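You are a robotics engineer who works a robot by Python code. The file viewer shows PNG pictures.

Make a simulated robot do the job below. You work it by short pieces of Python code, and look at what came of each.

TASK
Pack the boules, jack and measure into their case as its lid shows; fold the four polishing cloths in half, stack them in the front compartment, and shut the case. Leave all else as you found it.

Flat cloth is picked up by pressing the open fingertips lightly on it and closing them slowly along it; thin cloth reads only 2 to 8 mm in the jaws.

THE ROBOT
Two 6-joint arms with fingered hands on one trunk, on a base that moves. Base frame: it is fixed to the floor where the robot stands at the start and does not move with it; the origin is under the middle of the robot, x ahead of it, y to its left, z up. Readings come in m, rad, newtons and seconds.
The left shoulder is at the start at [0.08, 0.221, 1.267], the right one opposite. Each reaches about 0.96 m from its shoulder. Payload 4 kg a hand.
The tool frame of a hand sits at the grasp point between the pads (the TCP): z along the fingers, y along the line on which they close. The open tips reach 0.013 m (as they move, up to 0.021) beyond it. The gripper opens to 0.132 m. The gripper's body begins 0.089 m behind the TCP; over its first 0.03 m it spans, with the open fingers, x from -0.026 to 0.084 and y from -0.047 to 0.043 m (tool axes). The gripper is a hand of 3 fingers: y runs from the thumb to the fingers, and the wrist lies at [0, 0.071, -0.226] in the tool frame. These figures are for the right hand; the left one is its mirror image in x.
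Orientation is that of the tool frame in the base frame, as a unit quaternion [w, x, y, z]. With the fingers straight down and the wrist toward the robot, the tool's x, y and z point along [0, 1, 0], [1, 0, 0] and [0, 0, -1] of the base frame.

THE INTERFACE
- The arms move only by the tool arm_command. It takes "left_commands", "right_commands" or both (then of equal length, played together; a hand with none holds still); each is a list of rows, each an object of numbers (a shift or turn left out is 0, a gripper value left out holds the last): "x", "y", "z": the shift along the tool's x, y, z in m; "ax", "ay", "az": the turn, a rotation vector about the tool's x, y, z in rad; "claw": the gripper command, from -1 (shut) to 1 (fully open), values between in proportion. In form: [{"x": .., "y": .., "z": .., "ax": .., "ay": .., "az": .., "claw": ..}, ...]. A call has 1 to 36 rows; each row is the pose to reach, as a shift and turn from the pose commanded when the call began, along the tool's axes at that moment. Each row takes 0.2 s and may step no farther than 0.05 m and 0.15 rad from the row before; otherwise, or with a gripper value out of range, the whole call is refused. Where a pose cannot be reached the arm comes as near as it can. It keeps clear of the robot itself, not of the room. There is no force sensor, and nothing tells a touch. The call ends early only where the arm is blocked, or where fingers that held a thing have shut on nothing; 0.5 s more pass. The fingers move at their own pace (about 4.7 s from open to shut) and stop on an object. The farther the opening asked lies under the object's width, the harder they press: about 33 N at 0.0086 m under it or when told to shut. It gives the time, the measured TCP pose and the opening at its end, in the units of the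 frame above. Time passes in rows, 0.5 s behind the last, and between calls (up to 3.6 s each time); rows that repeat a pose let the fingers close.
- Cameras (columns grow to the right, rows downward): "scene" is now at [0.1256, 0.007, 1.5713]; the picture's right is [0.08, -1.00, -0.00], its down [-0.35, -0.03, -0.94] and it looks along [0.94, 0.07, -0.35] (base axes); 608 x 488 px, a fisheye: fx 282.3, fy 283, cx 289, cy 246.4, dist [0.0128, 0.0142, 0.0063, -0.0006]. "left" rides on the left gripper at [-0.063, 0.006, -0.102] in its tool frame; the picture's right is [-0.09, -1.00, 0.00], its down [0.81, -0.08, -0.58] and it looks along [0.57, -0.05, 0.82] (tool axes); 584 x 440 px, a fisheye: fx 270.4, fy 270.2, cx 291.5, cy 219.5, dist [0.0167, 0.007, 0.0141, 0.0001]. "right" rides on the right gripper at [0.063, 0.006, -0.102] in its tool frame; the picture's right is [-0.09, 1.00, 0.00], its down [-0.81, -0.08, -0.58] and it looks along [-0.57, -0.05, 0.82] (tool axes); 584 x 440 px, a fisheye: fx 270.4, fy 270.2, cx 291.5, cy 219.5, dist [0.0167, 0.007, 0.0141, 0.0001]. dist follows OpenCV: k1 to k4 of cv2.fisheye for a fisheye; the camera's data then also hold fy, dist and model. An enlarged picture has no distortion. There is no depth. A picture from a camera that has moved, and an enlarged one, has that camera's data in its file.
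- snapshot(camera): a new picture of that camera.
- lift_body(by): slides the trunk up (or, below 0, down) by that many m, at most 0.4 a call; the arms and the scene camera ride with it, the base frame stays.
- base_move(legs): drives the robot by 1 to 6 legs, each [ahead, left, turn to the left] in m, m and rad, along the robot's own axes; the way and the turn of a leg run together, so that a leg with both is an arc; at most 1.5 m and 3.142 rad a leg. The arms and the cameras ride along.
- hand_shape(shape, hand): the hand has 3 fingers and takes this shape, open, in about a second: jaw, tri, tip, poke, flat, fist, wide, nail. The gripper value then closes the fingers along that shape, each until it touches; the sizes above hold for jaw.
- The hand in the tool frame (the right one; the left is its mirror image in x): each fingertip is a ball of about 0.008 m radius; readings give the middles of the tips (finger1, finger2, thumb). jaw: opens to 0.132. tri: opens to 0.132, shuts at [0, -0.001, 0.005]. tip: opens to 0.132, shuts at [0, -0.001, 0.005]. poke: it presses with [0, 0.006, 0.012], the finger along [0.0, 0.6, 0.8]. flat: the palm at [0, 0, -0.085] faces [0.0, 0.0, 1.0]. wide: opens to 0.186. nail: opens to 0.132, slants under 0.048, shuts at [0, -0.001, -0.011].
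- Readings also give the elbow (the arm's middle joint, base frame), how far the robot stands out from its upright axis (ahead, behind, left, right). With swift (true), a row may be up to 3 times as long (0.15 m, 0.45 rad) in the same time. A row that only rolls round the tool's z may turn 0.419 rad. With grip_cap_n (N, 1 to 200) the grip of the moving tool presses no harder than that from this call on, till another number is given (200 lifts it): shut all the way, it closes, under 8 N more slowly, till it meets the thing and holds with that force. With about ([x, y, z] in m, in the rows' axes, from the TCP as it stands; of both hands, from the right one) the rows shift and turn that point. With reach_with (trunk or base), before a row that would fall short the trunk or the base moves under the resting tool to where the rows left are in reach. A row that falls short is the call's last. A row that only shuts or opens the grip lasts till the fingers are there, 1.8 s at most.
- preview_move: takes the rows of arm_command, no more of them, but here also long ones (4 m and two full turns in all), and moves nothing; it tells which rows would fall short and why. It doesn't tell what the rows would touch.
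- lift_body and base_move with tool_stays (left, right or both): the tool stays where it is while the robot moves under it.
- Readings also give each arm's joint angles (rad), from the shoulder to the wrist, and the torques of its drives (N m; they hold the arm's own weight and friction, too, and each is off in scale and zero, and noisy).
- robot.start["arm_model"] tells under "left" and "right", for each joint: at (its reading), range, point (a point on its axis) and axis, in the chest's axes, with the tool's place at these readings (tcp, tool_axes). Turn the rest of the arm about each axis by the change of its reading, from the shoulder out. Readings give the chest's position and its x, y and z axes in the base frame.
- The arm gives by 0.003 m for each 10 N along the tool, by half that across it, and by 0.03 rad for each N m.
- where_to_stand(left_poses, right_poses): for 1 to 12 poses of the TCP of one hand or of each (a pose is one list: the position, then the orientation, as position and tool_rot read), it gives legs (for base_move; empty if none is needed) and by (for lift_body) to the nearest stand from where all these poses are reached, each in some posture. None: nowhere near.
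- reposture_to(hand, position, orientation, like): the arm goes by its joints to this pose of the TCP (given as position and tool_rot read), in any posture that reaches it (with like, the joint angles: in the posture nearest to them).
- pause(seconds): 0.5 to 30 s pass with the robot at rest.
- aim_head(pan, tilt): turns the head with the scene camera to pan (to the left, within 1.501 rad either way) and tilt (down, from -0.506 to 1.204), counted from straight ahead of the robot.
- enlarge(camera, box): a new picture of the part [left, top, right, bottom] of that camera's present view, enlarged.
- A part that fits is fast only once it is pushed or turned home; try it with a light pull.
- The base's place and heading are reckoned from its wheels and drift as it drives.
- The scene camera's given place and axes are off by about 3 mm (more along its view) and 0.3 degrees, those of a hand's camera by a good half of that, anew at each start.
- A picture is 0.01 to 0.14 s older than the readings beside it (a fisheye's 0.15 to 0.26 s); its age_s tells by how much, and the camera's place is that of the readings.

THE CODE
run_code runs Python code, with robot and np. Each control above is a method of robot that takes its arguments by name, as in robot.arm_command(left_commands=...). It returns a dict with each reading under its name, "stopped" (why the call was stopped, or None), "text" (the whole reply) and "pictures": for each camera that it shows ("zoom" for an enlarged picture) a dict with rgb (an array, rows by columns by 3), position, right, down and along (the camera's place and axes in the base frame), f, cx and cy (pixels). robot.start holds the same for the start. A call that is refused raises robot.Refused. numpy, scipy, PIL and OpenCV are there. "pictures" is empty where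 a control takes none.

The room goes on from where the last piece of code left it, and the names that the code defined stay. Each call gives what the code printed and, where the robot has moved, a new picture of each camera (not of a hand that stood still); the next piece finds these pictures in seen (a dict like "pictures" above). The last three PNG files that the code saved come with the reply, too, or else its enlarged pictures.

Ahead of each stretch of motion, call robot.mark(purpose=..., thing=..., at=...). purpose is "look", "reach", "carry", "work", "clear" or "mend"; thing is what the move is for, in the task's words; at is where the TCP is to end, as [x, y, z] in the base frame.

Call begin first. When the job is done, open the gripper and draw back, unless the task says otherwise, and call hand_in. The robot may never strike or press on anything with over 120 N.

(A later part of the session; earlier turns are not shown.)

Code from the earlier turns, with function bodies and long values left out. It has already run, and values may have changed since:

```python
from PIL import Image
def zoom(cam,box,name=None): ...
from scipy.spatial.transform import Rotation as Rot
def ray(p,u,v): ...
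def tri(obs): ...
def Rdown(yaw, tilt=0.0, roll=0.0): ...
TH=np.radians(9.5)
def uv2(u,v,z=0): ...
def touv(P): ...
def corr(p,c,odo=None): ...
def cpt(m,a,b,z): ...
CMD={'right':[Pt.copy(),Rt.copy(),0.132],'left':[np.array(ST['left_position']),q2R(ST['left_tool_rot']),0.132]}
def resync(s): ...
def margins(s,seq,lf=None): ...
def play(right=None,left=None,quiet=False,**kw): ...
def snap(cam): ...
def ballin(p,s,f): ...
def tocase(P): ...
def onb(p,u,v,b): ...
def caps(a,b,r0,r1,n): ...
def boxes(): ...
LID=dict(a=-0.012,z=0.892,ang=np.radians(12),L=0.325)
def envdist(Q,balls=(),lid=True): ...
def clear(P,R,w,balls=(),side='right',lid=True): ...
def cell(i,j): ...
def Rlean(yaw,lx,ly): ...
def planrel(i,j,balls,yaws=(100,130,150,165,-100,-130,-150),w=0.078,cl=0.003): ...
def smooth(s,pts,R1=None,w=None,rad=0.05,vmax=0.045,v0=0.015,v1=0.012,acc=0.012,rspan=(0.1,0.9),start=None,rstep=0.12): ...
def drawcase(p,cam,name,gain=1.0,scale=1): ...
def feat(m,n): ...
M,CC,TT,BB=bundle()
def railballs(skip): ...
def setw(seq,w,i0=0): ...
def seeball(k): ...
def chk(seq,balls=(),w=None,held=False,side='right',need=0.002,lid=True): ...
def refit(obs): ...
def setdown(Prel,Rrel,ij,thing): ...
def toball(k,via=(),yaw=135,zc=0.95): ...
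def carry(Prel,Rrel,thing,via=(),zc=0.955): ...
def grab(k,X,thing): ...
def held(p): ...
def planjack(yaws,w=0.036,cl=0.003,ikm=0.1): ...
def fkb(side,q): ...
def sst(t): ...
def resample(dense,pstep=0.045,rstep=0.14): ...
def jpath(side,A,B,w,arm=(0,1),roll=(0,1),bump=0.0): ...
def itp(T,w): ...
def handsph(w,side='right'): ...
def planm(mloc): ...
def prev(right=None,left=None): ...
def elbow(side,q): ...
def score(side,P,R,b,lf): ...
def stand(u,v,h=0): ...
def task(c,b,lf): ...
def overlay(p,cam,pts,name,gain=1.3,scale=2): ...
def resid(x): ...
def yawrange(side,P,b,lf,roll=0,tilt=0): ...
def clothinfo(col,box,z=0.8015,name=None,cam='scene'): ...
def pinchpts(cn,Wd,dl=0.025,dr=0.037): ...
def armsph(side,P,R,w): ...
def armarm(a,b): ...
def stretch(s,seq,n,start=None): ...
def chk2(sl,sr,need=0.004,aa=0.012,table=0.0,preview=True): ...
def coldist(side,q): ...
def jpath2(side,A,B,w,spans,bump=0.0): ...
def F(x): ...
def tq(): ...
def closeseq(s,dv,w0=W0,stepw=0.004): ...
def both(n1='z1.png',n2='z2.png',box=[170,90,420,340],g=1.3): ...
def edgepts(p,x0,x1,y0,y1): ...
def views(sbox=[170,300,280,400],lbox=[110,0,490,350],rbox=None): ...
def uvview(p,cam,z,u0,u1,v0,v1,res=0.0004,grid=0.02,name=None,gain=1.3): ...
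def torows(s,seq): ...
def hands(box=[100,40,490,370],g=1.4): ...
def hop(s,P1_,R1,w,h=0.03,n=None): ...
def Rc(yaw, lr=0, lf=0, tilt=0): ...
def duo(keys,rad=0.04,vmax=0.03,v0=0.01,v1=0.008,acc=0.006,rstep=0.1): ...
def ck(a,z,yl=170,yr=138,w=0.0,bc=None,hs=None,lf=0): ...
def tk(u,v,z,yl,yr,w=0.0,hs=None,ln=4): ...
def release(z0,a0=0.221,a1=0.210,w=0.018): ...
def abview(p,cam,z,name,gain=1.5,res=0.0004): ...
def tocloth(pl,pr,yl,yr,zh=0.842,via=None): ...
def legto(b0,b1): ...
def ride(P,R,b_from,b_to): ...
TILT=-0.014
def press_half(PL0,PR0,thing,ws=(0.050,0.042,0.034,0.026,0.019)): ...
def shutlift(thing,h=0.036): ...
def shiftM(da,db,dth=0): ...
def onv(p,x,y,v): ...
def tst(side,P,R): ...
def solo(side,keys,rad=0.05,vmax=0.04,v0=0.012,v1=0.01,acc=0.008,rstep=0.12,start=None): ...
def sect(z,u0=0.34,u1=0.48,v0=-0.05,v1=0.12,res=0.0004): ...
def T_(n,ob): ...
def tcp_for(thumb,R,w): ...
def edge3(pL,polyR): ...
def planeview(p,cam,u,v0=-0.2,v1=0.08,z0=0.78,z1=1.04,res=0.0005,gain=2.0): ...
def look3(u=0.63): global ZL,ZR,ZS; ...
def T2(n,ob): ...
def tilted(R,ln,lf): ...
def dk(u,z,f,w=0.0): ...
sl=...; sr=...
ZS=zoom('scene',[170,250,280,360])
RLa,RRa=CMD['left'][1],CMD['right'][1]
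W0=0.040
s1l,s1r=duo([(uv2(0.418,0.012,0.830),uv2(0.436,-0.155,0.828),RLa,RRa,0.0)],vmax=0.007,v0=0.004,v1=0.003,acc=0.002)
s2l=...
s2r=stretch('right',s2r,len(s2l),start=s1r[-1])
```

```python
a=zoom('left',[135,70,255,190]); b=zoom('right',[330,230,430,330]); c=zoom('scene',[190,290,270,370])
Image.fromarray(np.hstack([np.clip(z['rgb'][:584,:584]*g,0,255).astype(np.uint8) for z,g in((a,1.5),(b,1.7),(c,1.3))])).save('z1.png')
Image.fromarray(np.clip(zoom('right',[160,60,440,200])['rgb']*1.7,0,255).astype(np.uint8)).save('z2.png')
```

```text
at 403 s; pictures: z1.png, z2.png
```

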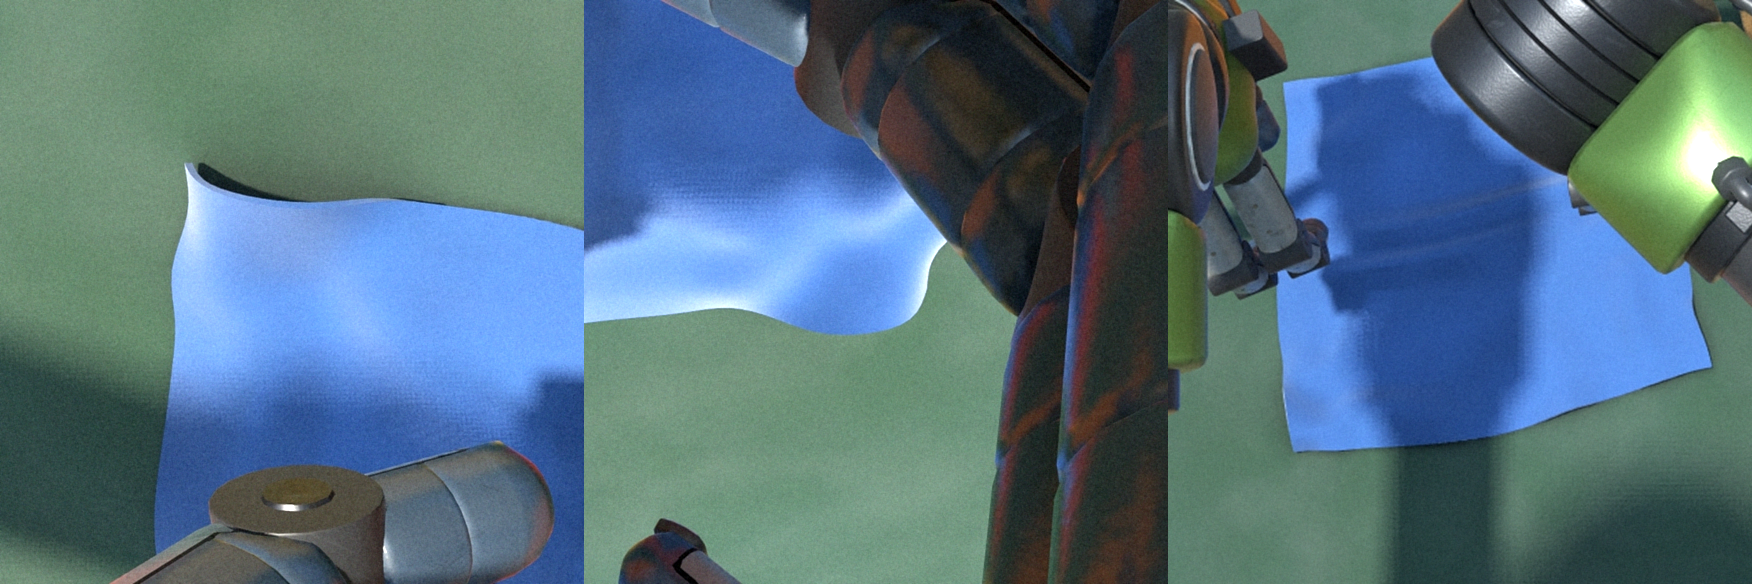

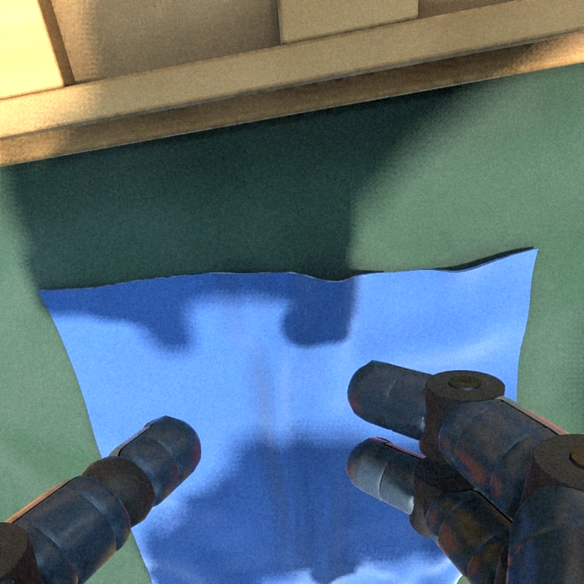

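```python
RL=Rdown(TH+np.radians(185),TILT); RR=Rdown(TH+np.radians(177),TILT)
PL0=uv2(0.498,-0.006,0.8115); PR0=uv2(0.494,-0.154,0.8115)
print(tst('left',PL0,RL),armarm((PL0,RL,W0),(PR0,RR,W0)))
press_half(PL0,PR0,"blue polishing cloth",ws=(0.034,0.028,0.022,0.017))
a=np.clip(zoom('left',[225,120,365,260])['rgb']*1.8,0,255).astype(np.uint8); b=np.clip(zoom('right',[225,120,365,260])['rgb']*2.0,0,255).astype(np.uint8)
Image.fromarray(np.hstack([a,b])).save('z3.png')
```

```text
(np.float64(0.15), [-0.0, -0.26, 0.0, 1.86, -0.18, -0.94, -2.85], np.float64(0.134)) 0.028600995715124554
right t 405.8 pos [0.5133, -0.0701, 0.8154] err mm [0.7 0.3 3.9] ang [ 0.01  -0.002  0.   ] w 0.0398 q [-0.785, 0.122, 0.0, 1.478, -0.482, -1.084, -2.33] chest z 1.4369
left t 405.8 pos [0.4931, 0.0771, 0.8147] err mm [0.9 0.8 3.2] ang [ 0.007  0.001 -0.001] w 0.0415 q [-0.007, -0.251, 0.0, 1.864, -0.185, -0.944, -2.848] chest z 1.4369
torques L [0.19, 2.3, 0.22, 4.79, -0.1, -0.06, -0.04] R [1.61, 7.78, 1.75, 4.75, 0.5, -0.21, 0.19]
tips L [[-0.0121, 0.0288, 0.005], [0.0121, 0.0277, 0.0057], [-0.0005, -0.0282, 0.004]] R [[0.0114, 0.0278, 0.0053], [-0.0121, 0.028, 0.0047], [0.0004, -0.0298, 0.0037]]
right t 407.6 pos [0.512, -0.0696, 0.8134] err mm [-0.6  0.8  1.9] ang [-0.     0.002  0.003] w 0.0154 q [-0.785, 0.124, 0.0, 1.471, -0.476, -1.089, -2.33] chest z 1.4367
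left t 407.6 pos [0.4923, 0.077, 0.8124] err mm [0.1 0.7 0.9] ang [-0.     0.001 -0.001] w 0.0159 q [-0.009, -0.25, 0.0, 1.859, -0.185, -0.946, -2.848] chest z 1.4367
torques L [0.5, 4.24, 0.21, 6.66, -0.12, 0.83, 0.03] R [2.67, 10.93, 1.79, 7.11, -0.24, 0.41, 0.13]
tips L [[-0.0116, 0.0125, 0.0027], [0.0122, 0.0104, 0.0024], [0.0, -0.0095, -0.0005]] R [[0.0122, 0.0143, 0.0039], [-0.0115, 0.0115, 0.0025], [0.0003, -0.0096, 0.0014]]
at 408 s; pictures: scene, right, left, z1.png, z2.png, z3.png
```

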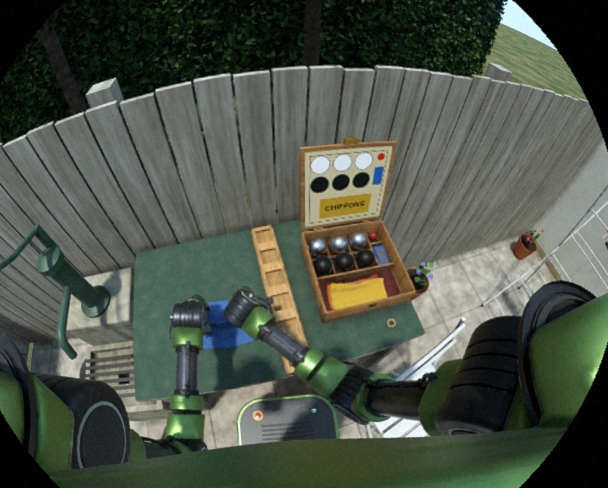

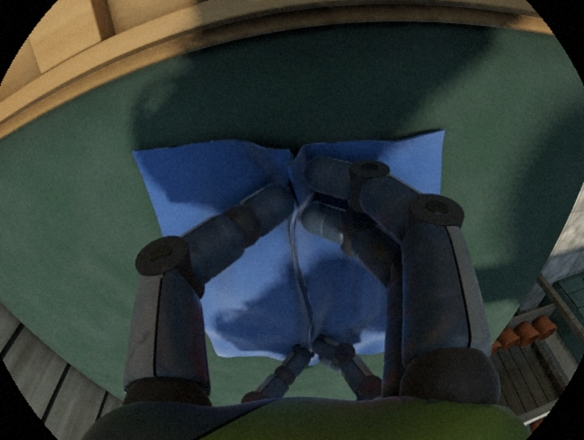

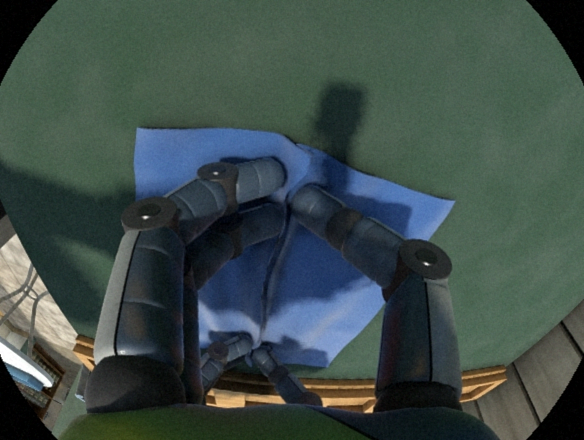

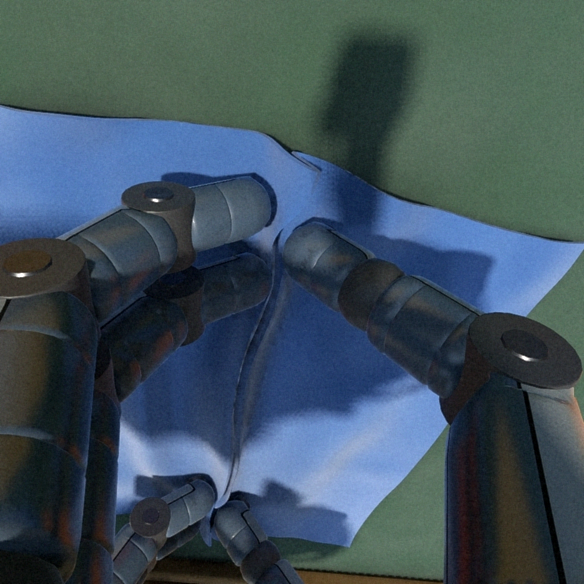

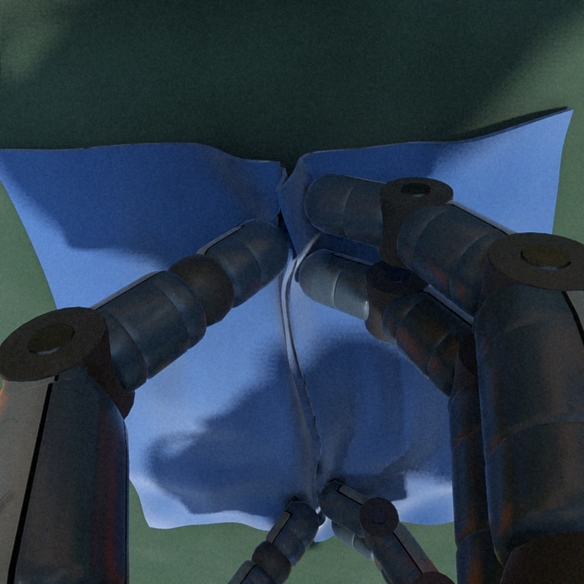

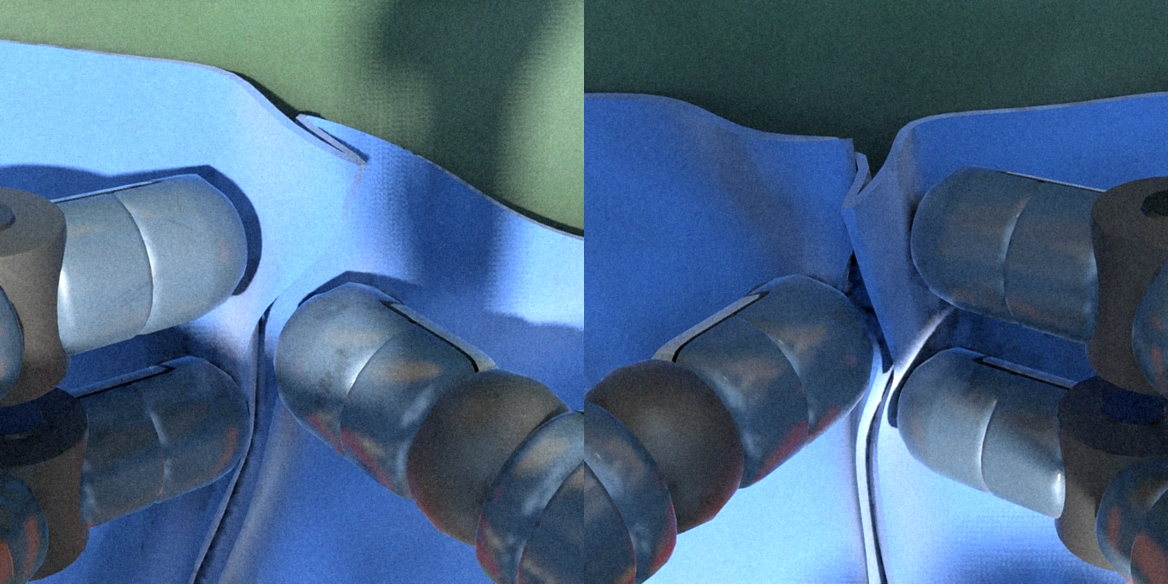

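```python
try: shutlift("blue polishing cloth")
except RuntimeError as e: resync('left'); resync('right'); print(e)
a=uvview(snap('left'),'l',0.8015,0.39,0.61,-0.20,0.04,gain=1.6); b=uvview(snap('right'),'r',0.8015,0.39,0.61,-0.20,0.04,gain=1.9); Image.fromarray(np.hstack([a,b])).save('z3.png')
```

```text
right t 409.1 pos [0.5116, -0.0695, 0.8137] err mm [-1.   0.9  2.2] ang [-0.     0.002  0.003] w 0.0079 q [-0.785, 0.124, 0.0, 1.473, -0.476, -1.089, -2.33] chest z 1.4367
left t 409.1 pos [0.4923, 0.077, 0.8126] err mm [0.1 0.7 1.1] ang [ 0.001 -0.    -0.001] w 0.0091 q [-0.009, -0.251, 0.0, 1.861, -0.185, -0.944, -2.848] chest z 1.4367
torques L [0.16, 3.54, 0.22, 6.74, -0.21, 0.53, 0.01] R [3.03, 10.25, 1.44, 6.22, -0.3, 0.37, 0.11]
tips L [[-0.0114, 0.0079, 0.0029], [0.0111, 0.0064, 0.0032], [-0.0001, -0.0058, 0.0012]] R [[0.0124, 0.0096, 0.0039], [-0.0116, 0.0078, 0.0026], [-0.0008, -0.0054, 0.0013]]
right t 410.7 pos [0.5121, -0.0699, 0.8467] err mm [-0.5  0.5 -0.8] ang [0.001 0.001 0.   ] w 0.0041 q [-0.785, 0.117, 0.0, 1.58, -0.457, -1.175, -2.379] chest z 1.4367
left t 410.7 pos [0.4927, 0.077, 0.8474] err mm [ 0.5  0.7 -0.1] ang [ 0.001 -0.    -0.001] w 0.005 q [-0.009, -0.255, 0.0, 1.965, -0.173, -1.044, -2.869] chest z 1.4367
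torques L [0.07, 4.01, 0.21, 7.85, -0.48, 0.37, -0.02] R [2.54, 10.99, 1.41, 8.57, -0.19, -0.16, 0.01]
tips L [[-0.0124, 0.0068, 0.0044], [0.0126, 0.0069, 0.0043], [-0.0001, -0.0058, 0.0012]] R [[0.0122, 0.0064, 0.0041], [-0.0123, 0.0075, 0.0035], [-0.0003, -0.0054, 0.0021]]
at 412 s; pictures: scene, right, left, z1.png, z2.png, z3.png
```

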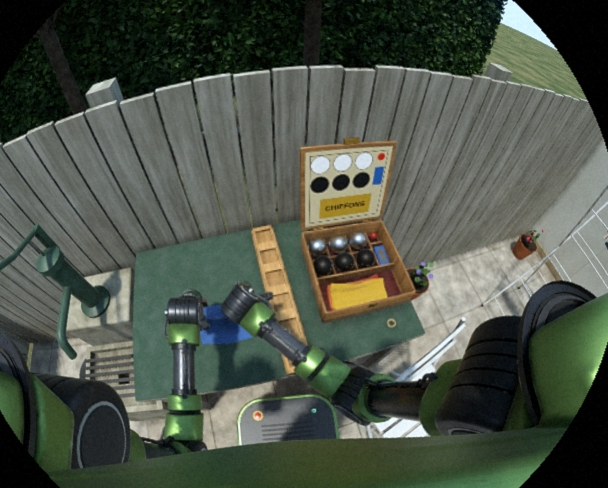

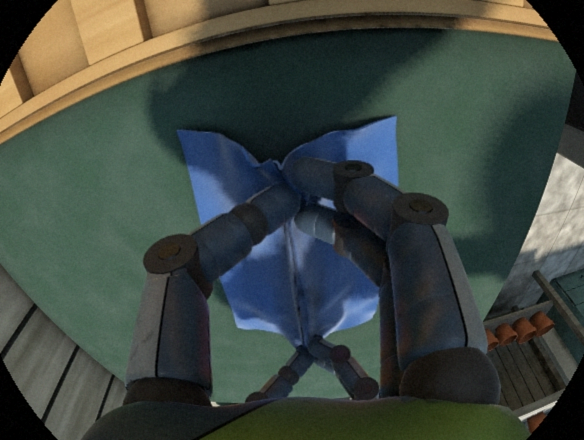

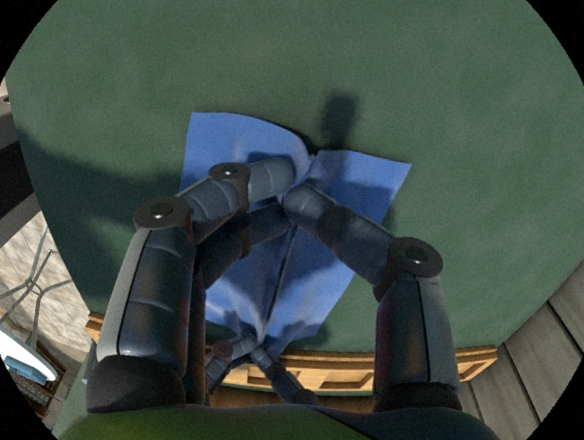

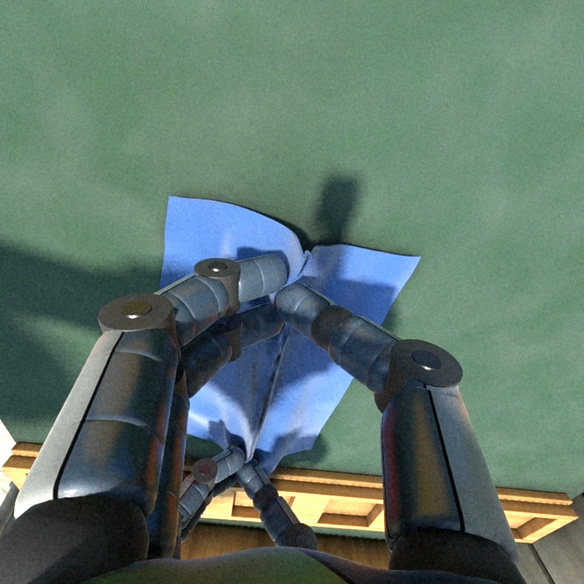

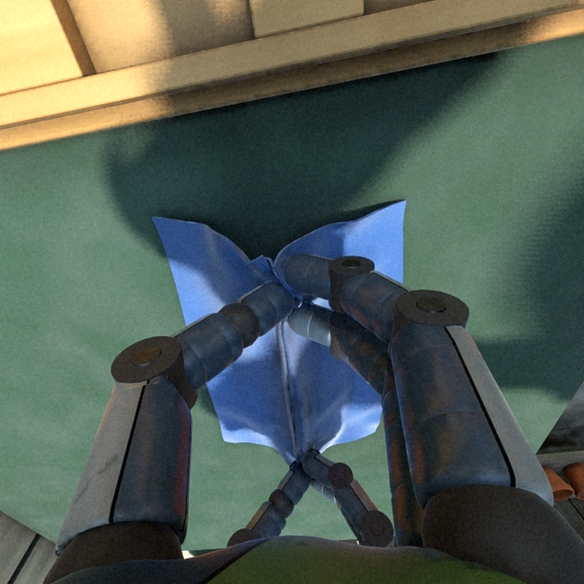

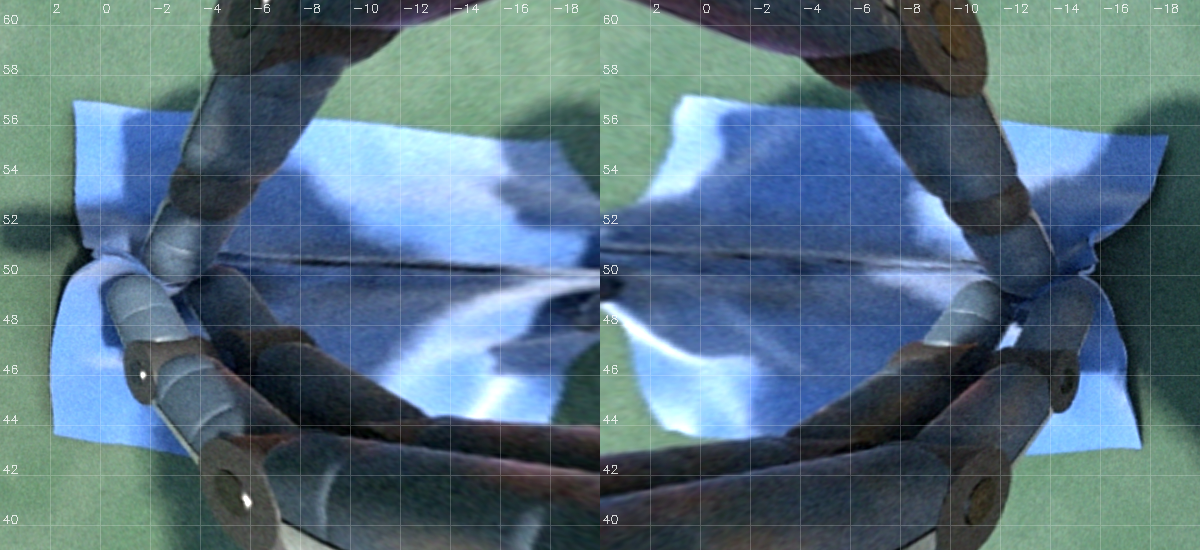

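```python
HS=0.0745; BC=0.143
keys=[tk(0.492,-0.082,0.925,185,175,ln=2), tk(0.385,-0.27,0.936,176,150,ln=6), ck(0.355,0.932,170,129)]
sl,sr=duo(keys,vmax=0.03,v0=0.008,v1=0.006,acc=0.004); print(len(sl))
chk2(sl,sr)
robot.mark(purpose="carry", thing="blue polishing cloth", at=sr[-1][0].tolist())
r=play(left=sl,right=sr); hands([200,60,400,360],1.8)
drawcase(zoom('scene',[300,230,420,330]),'s','z3.png',gain=1.2)
```

```text
23
rows 23  min clearance 0.0448 (row 22.0)  ik margin 0.11
rows 23  min clearance 0.0427 (row 11.5)  ik margin 0.15
arm-arm 0.019 (row 22) lowest 0.8443
right t 416.7 pos [0.4612, -0.5323, 0.9318] err mm [-0.2 -0.8 -0.2] ang [ 0.003  0.001 -0.003] w 0.0026 q [0.482, -0.201, 0.0, 2.182, -0.08, -1.389, -2.855] chest z 1.4367
left t 416.7 pos [0.4422, -0.384, 0.9336] err mm [ 0.1 -0.3  1.6] ang [ 0.001  0.005 -0.002] w 0.0048 q [-1.087, 0.244, 0.0, 1.655, -0.559, -1.408, -2.082] chest z 1.4367
at 417 s; pictures: scene, right, left, z1.png, z2.png, z3.png
```

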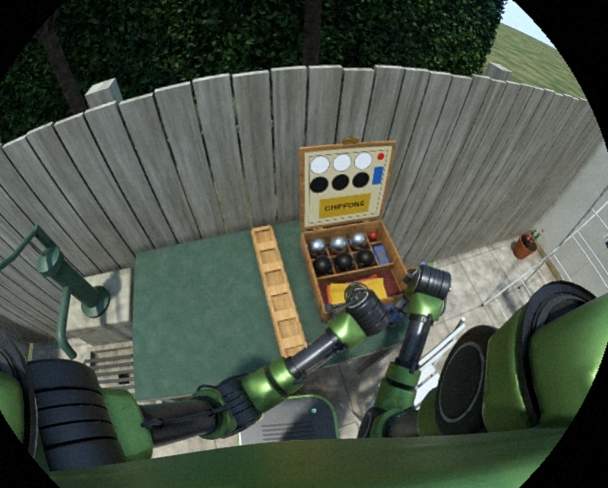

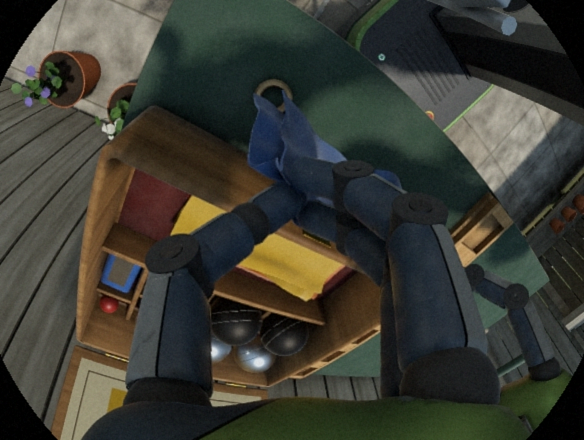

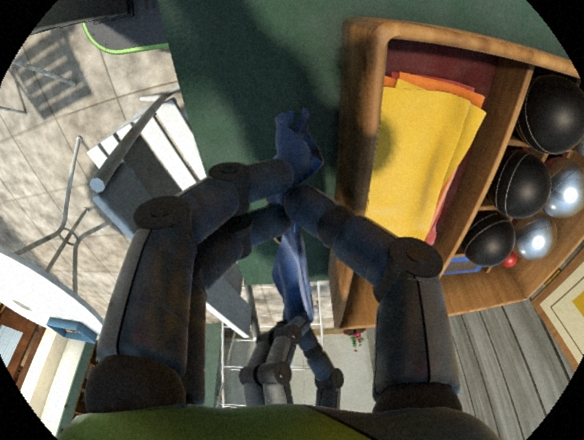

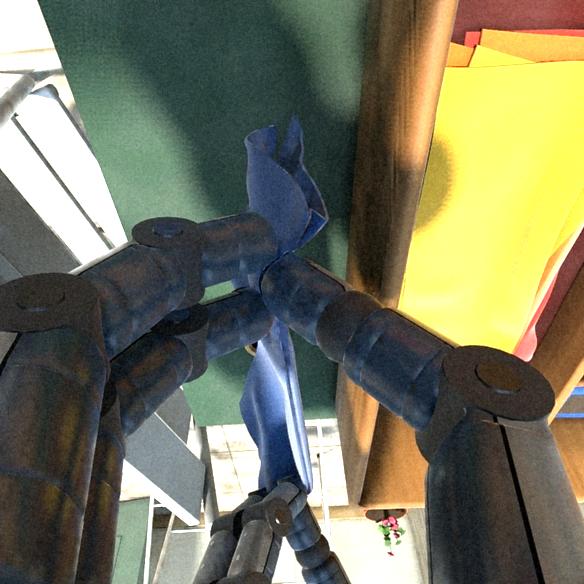

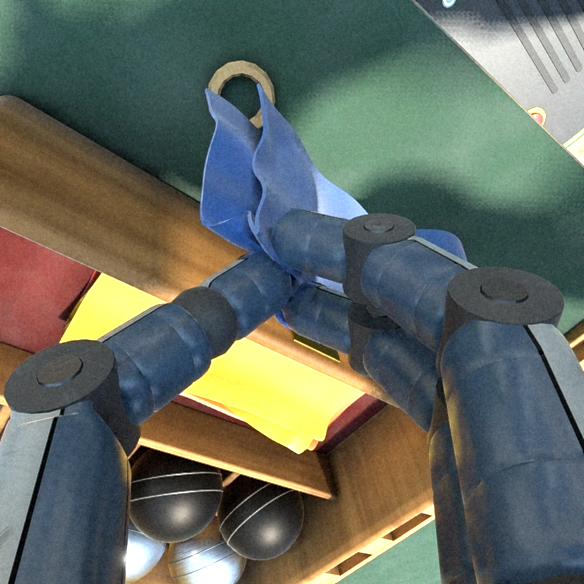

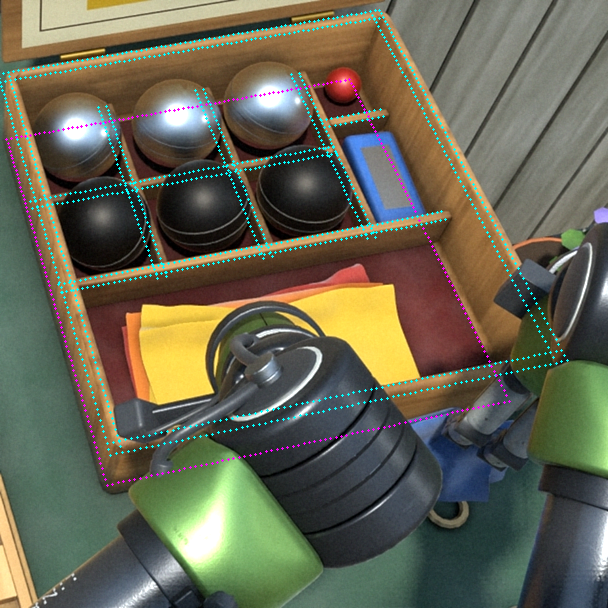

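```python
s2l,s2r=duo([ck(0.283,0.916,170,136),ck(0.258,0.875,170,139),ck(0.238,0.853,170,141),ck(0.212,0.840,170,142)],vmax=0.012,v0=0.006,v1=0.004,acc=0.003)
chk2(s2l,s2r,need=0.002)
robot.mark(purpose="carry", thing="blue polishing cloth", at=s2r[-1][0].tolist())
r=play(left=s2l,right=s2r); tq()
abview(snap('right'),'r',0.822,'z1.png',gain=2.4); abview(snap('left'),'l',0.822,'z2.png',gain=2.4)
a=np.clip(zoom('right',[220,40,490,310])['rgb']*2.6,0,255).astype(np.uint8); b=np.clip(zoom('left',[110,90,380,360])['rgb']*2.2,0,255).astype(np.uint8)
Image.fromarray(np.hstack([a,b])).save('z3.png')
```

```text
rows 17  min clearance 0.0116 (row 9.0)  ik margin 0.61
rows 17  min clearance 0.0097 (row 6.5)  ik margin 0.09
arm-arm 0.020 (row 0) lowest 0.8252
right t 421.9 pos [0.6034, -0.513, 0.841] err mm [ 0.2 -0.   1. ] ang [-0.001  0.002  0.005] w 0.0023 q [0.325, 0.084, 0.0, 1.616, -0.035, -1.079, -2.894] chest z 1.4367
left t 421.9 pos [0.5844, -0.3647, 0.8415] err mm [0.5 0.5 1.5] ang [-0.002  0.005 -0.002] w 0.0048 q [-0.834, 0.433, 0.0, 1.108, -0.504, -0.977, -2.122] chest z 1.4367
torques L [0.8, 15.22, 0.24, 7.14, -0.54, 0.04, -0.12] R [2.26, 10.83, 1.39, 8.57, -0.06, 0.42, 0.12]
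tips L [[-0.0124, 0.0068, 0.0044], [0.0118, 0.0061, 0.0029], [-0.0001, -0.0058, 0.0012]] R [[0.0122, 0.0064, 0.0041], [-0.0114, 0.0075, 0.0045], [0.0, -0.0051, 0.0023]]
at 422 s; pictures: scene, right, left, z1.png, z2.png, z3.png
```

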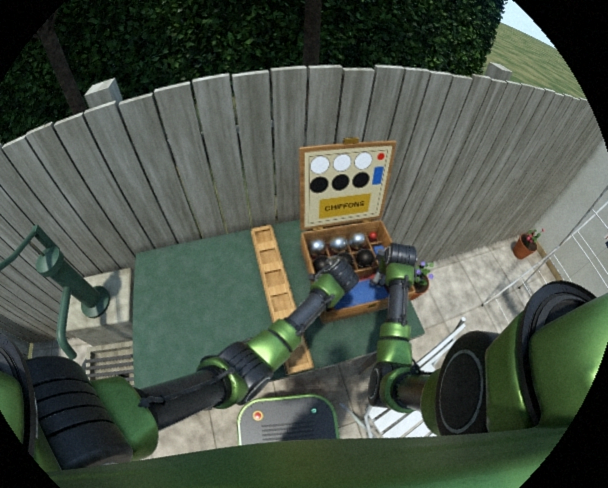

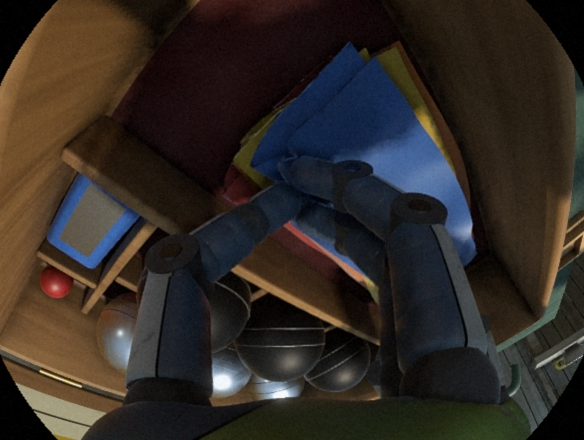

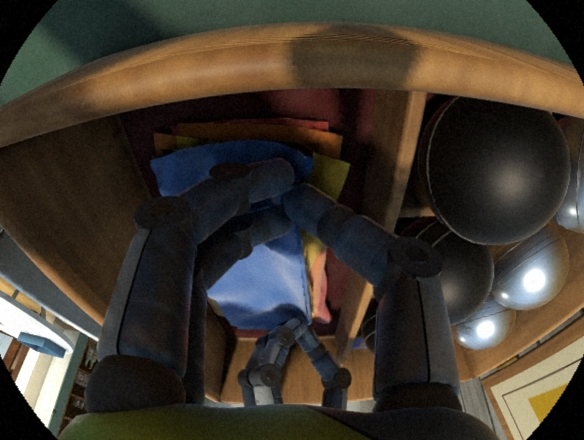

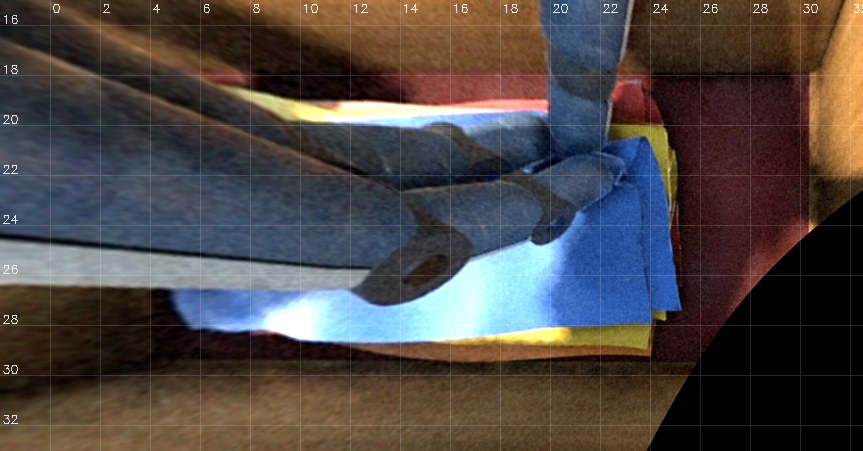

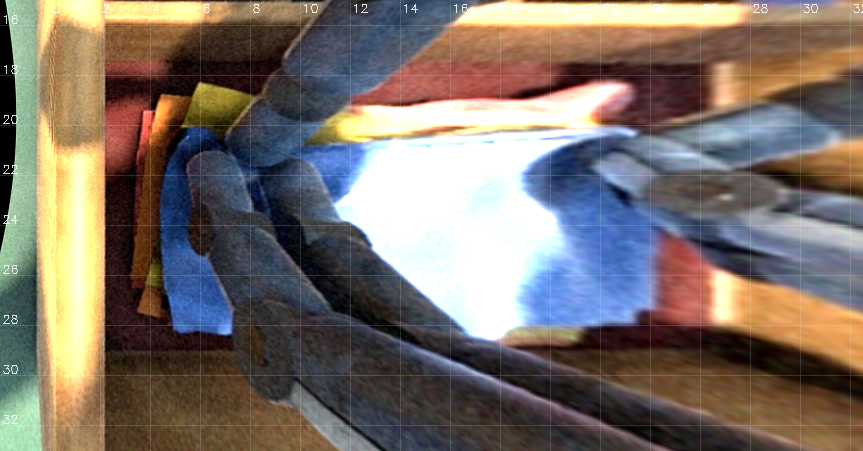

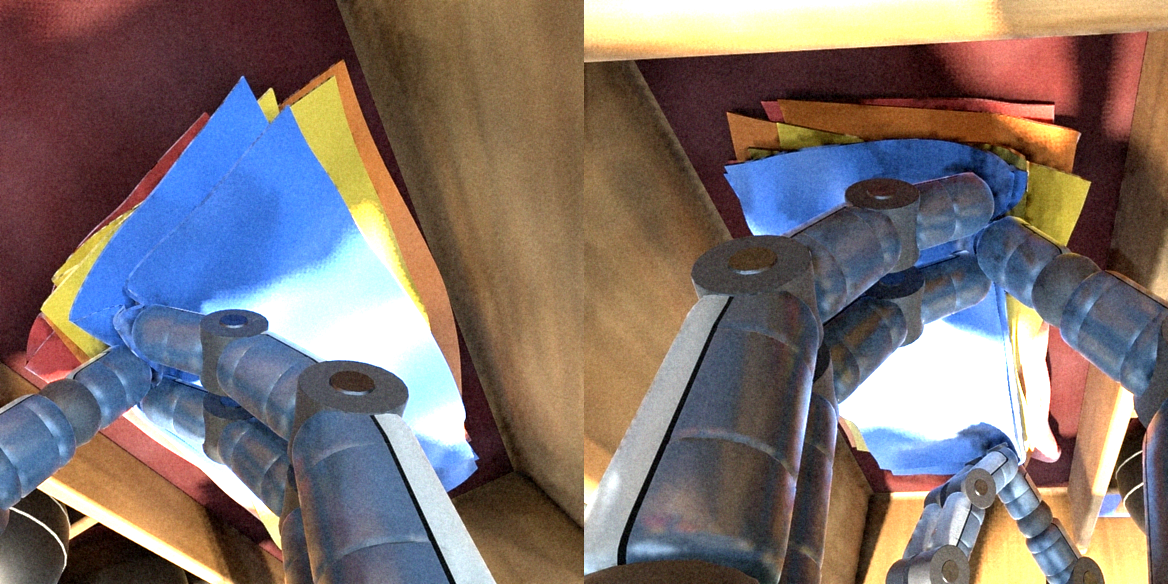

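```python
s2l,s2r=release(0.839,a0=0.212,a1=0.204)
chk2(s2l,s2r,need=0.001)
robot.mark(purpose="clear", thing="blue polishing cloth", at=s2r[-1][0].tolist())
r=play(left=s2l,right=s2r)
abview(snap('right'),'r',0.825,'z1.png',gain=1.8); abview(snap('left'),'l',0.825,'z2.png',gain=1.8)
ZL=zoom('left',[150,50,390,290]); ZR=zoom('right',[210,10,460,260]); ZS=zoom('scene',[320,255,400,335])
Image.fromarray(np.hstack([np.clip(z['rgb'][:584,:584]*g,0,255).astype(np.uint8) for z,g in((ZL,1.7),(ZR,2.0),(ZS,1.3))])).save('z3.png')
```

```text
rows 8  min clearance 0.0066 (row 1.0)  ik margin 0.78
rows 8  min clearance 0.0086 (row 1.0)  ik margin 0.10
arm-arm 0.043 (row 7) lowest 0.8240
right t 424.1 pos [0.5937, -0.514, 0.9154] err mm [0.4 0.3 0.4] ang [-0.001 -0.003 -0.003] w 0.0179 q [0.326, 0.087, 0.0, 1.831, -0.068, -1.307, -2.845] chest z 1.4367
left t 424.1 pos [0.574, -0.3654, 0.9159] err mm [-0.   1.1  0.9] ang [-0.001  0.004 -0.   ] w 0.0172 q [-0.85, 0.407, 0.0, 1.367, -0.457, -1.189, -2.229] chest z 1.4367
at 424 s; pictures: scene, right, left, z1.png, z2.png, z3.png
```

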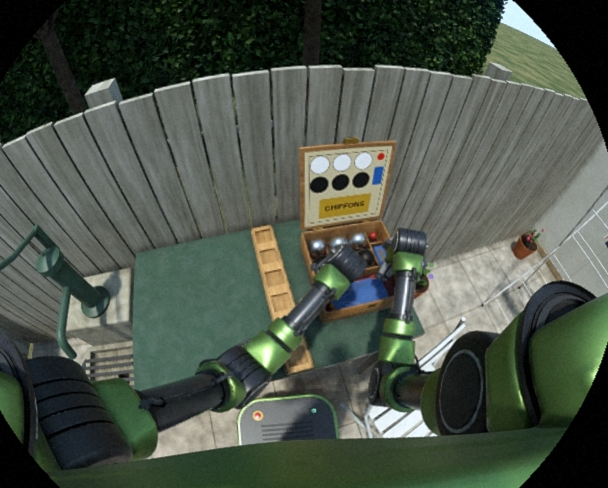

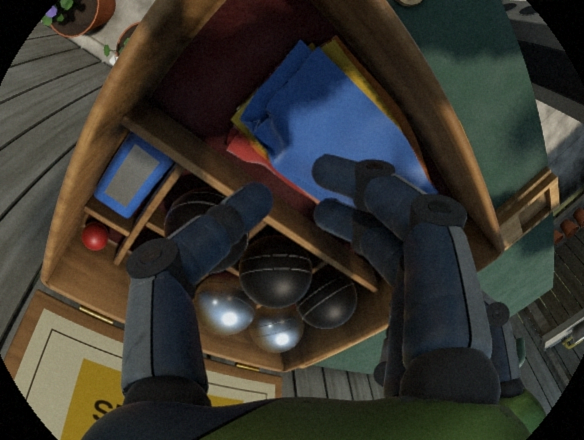

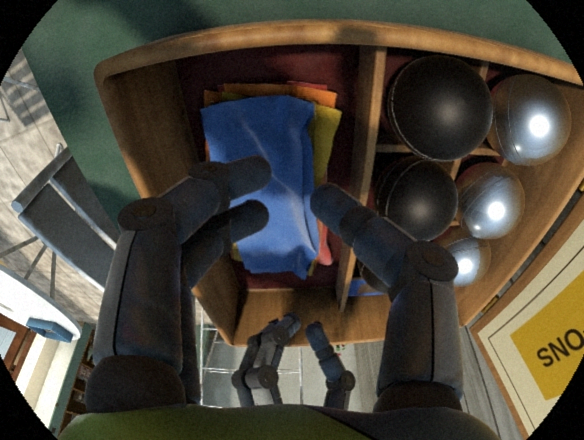

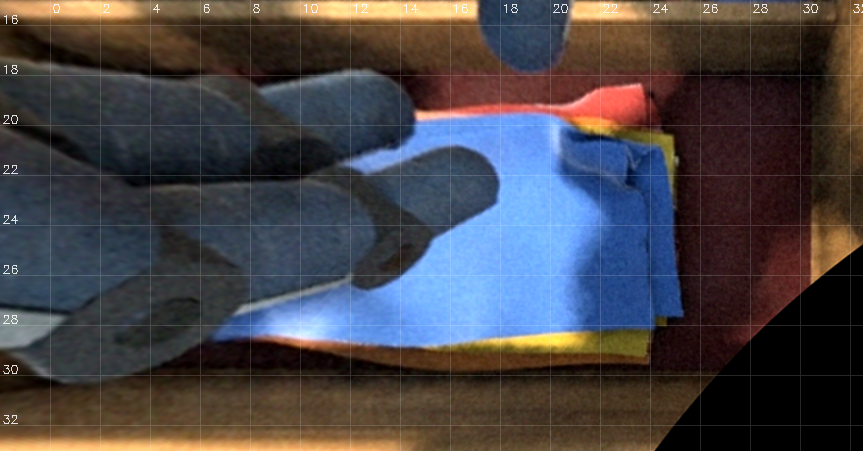

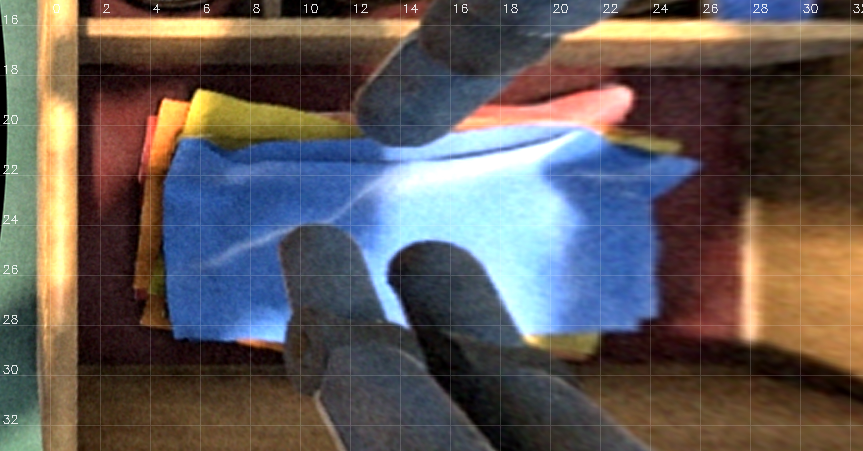

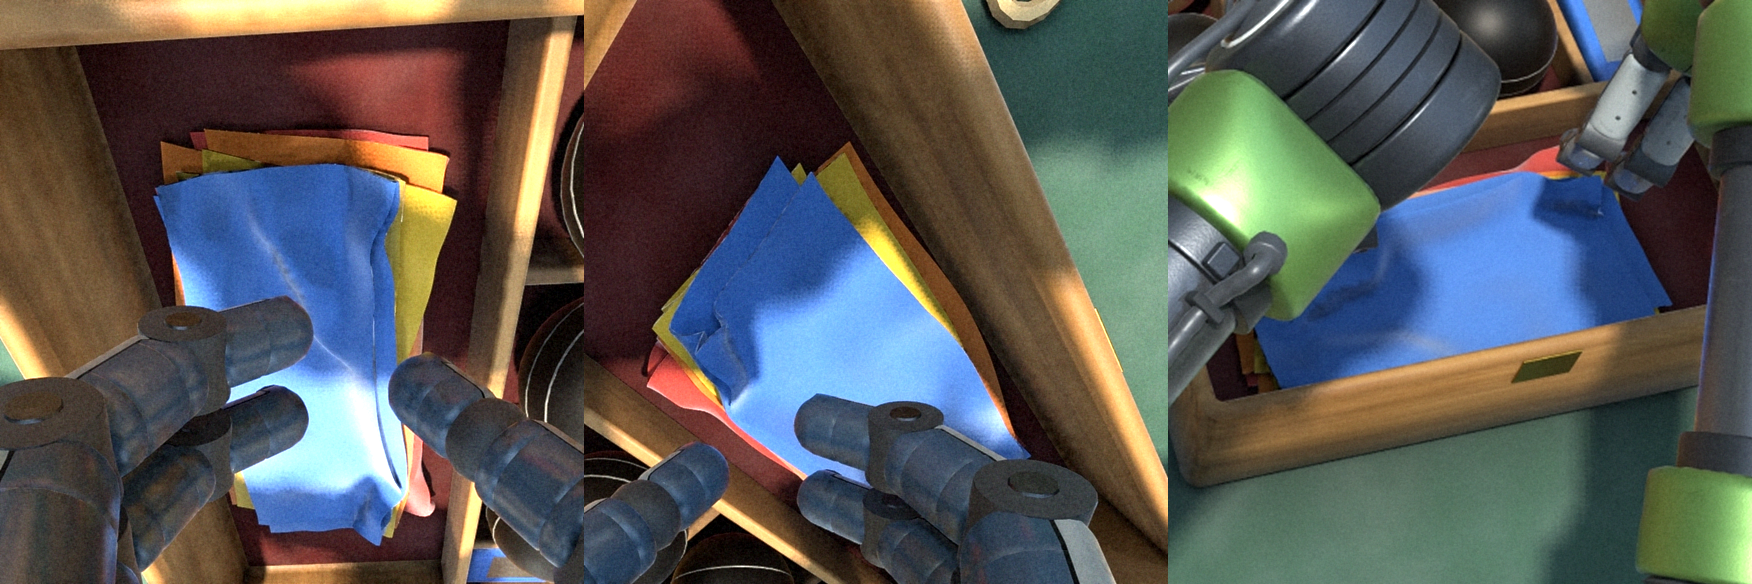

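```python
cR=corr(ZR,CC['r']); cS=corr(ZS,CC['s']); cL=corr(ZL,CC['l'])
for n,ob in dict(peak=[(cL,380,545),(cR,134,318)],peak2=[(cL,380,545),(cR,112,340)],peakS=[(cL,380,545),(cS,435,172)],fold=[(cL,402,492),(cR,145,405)],topR=[(cL,258,524),(cR,230,172)],botR=[(cL,271,531),(cR,195,156)]).items():
    X,e=tri(ob); print(n,np.round(tocase(X),4),e)
print(LID, type(LID))
Image.fromarray(np.clip(zoom('scene',[325,128,375,168])['rgb']*1.2,0,255).astype(np.uint8)).save('z1.png')
Image.fromarray(np.clip(zoom('scene',[285,125,410,250])['rgb']*1.1,0,255).astype(np.uint8)).save('z2.png')
Image.fromarray(np.clip(zoom('scene',[358,293,388,318])['rgb']*1.3,0,255).astype(np.uint8)).save('z3.png')
```

```text
peak [0.2208 0.2361 0.8395] [0.0072, 0.0072]
peak2 [0.2153 0.2367 0.8405] [0.0015, 0.0015]
peakS [0.2126 0.2358 0.8427] [0.0016, 0.0016]
fold [0.2017 0.2054 0.8301] [0.0002, 0.0002]
topR [0.283  0.2398 0.8214] [0.0005, 0.0005]
botR [0.2776 0.2511 0.8185] [0.0004, 0.0004]
{'a': -0.013, 'z': 0.892, 'ang': np.float64(0.17453292519943295), 'L': 0.325} <class 'dict'>
at 424 s; pictures: z1.png, z2.png, z3.png
```

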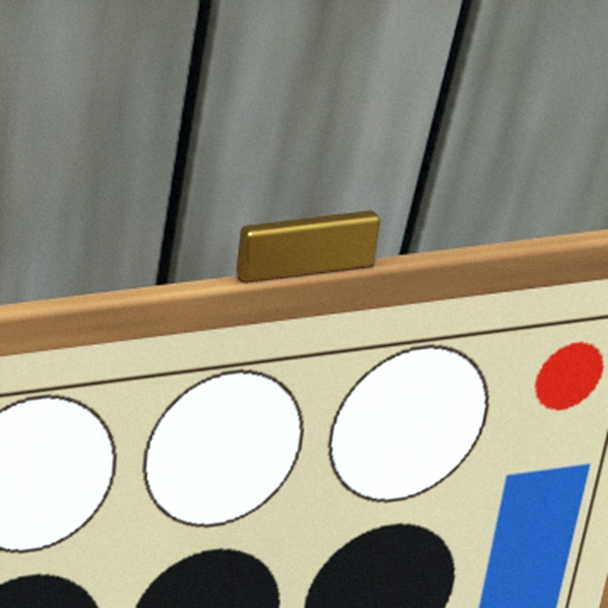

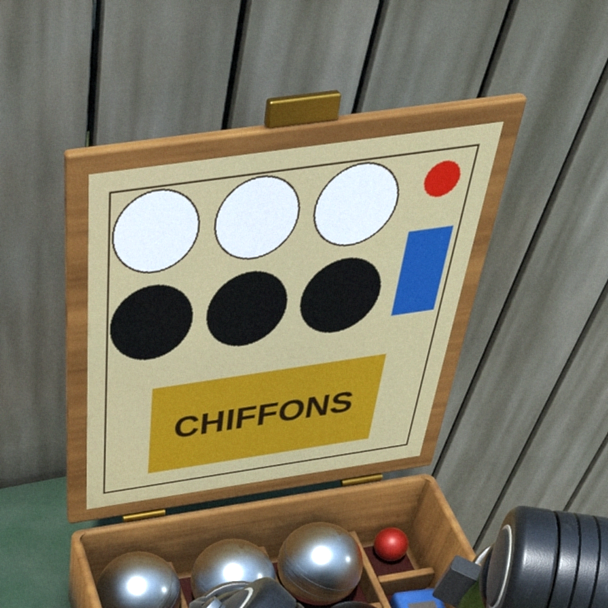

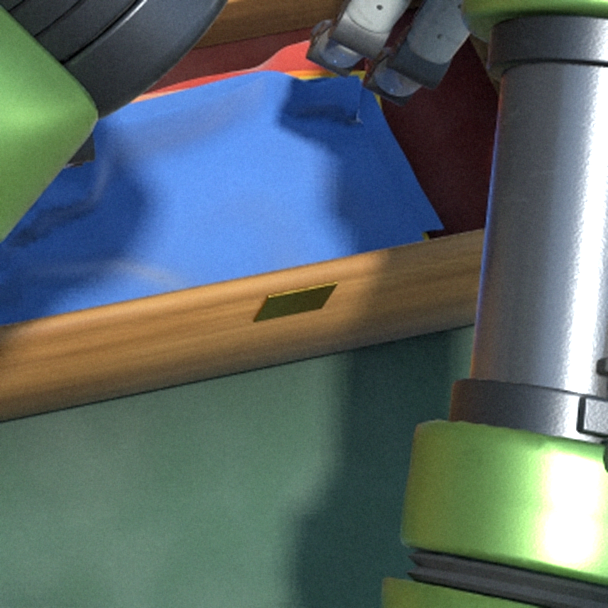

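```python
EA=cpt(M,1,0,0)-cpt(M,0,0,0); EB=cpt(M,0,1,0)-cpt(M,0,0,0); EZ=np.array([0,0,1.])
def lidf(th): return np.cos(th)*EA+np.sin(th)*EZ, -np.sin(th)*EA+np.cos(th)*EZ   # radial, outer normal
def lidp(th,r,n,b): er,en=lidf(th); return cpt(M,LID['a'],b,LID['z'])+r*er+n*en
def Rlid(p,dl=0.0,th=0.0):
    er,en=lidf(p); z=-er; y=en; R=np.array([np.cross(y,z),y,z]).T
    return Rot.from_rotvec(lidf(th)[1]*dl).as_matrix()@R
for p0,p1,dl in((70,30,0),(75,35,0),(70,35,15),(70,35,-15),(80,40,0)):
    o=[]
    for th in(100,80,60,40,20,0):
        p=np.radians(p1+(p0-p1)*th/100); t=np.radians(th); P=lidp(t,0.33,0.005,0.153); x=tst('right',P,Rlid(p,np.radians(dl),t)); o.append((float(x[0]),None if x[2] is None else float(x[2])))
    print(p0,p1,dl,o,x[1])
print(touv(lidp(np.radians(100),0.33,0.005,0.153)),touv(lidp(0,0.33,0.005,0.153)))
ZS=zoom('scene',[325,128,375,168]); cS=corr(ZS,CC['s'])
def onlid(p,x,y,n,th=np.radians(100)):
    o,d=ray(p,x,y); er,en=lidf(th); h=cpt(M,LID['a'],0,LID['z']); X=o+d*((h-o)@en+n)/(d@en); return np.round([(X-h)@er,(X-h)@EB],4)
for n_,q in dict(tabBL=(239,281),tabBR=(374,265),tabTL=(243,231),tabTR=(380,215),edge=(420,262)).items(): print(n_,onlid(cS,*q,0.0),onlid(cS,*q,0.004))
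```

```text
70 30 0 [(0.03, 0.528), (-0.59, 0.47), (-0.64, 0.388), (-0.42, 0.259), (0.1, 0.11), (0.45, 0.044)] [0.51, -0.48, 0.0, 2.11, 0.2, -1.35, -0.63]
75 35 0 [(-9.0, None), (-0.62, 0.479), (-0.7, 0.4), (-0.51, 0.278), (-0.02, 0.131), (0.44, 0.058)] [0.46, -0.44, 0.0, 2.13, 0.14, -1.47, -0.57]
70 35 15 [(-9.0, None), (-0.59, 0.483), (-0.68, 0.406), (-0.52, 0.291), (-0.09, 0.155), (0.45, 0.078)] [0.58, -0.37, 0.0, 2.08, 0.21, -1.56, -0.94]
70 35 -15 [(-0.17, 0.519), (-0.54, 0.458), (-0.61, 0.377), (-0.43, 0.254), (0.05, 0.121), (0.41, 0.065)] [0.3, -0.48, 0.0, 2.15, 0.04, -1.42, -0.15]
80 40 0 [(-9.0, None), (-0.65, 0.488), (-0.76, 0.412), (-0.6, 0.296), (-0.14, 0.153), (0.42, 0.073)] [0.42, -0.4, 0.0, 2.14, 0.09, -1.59, -0.53]
[ 0.7996 -0.5514  1.2161] [ 0.4077 -0.5372  0.897 ]
tabBL [0.3219 0.1343] [0.32   0.1359]
tabBR [0.3213 0.1848] [0.3194 0.1868]
tabTL [0.3398 0.1338] [0.338  0.1354]
tabTR [0.3393 0.1843] [0.3374 0.1862]
edge [0.3202 0.2024] [0.3183 0.2044]
at 424 s; pictures: 642_zoom.png
```

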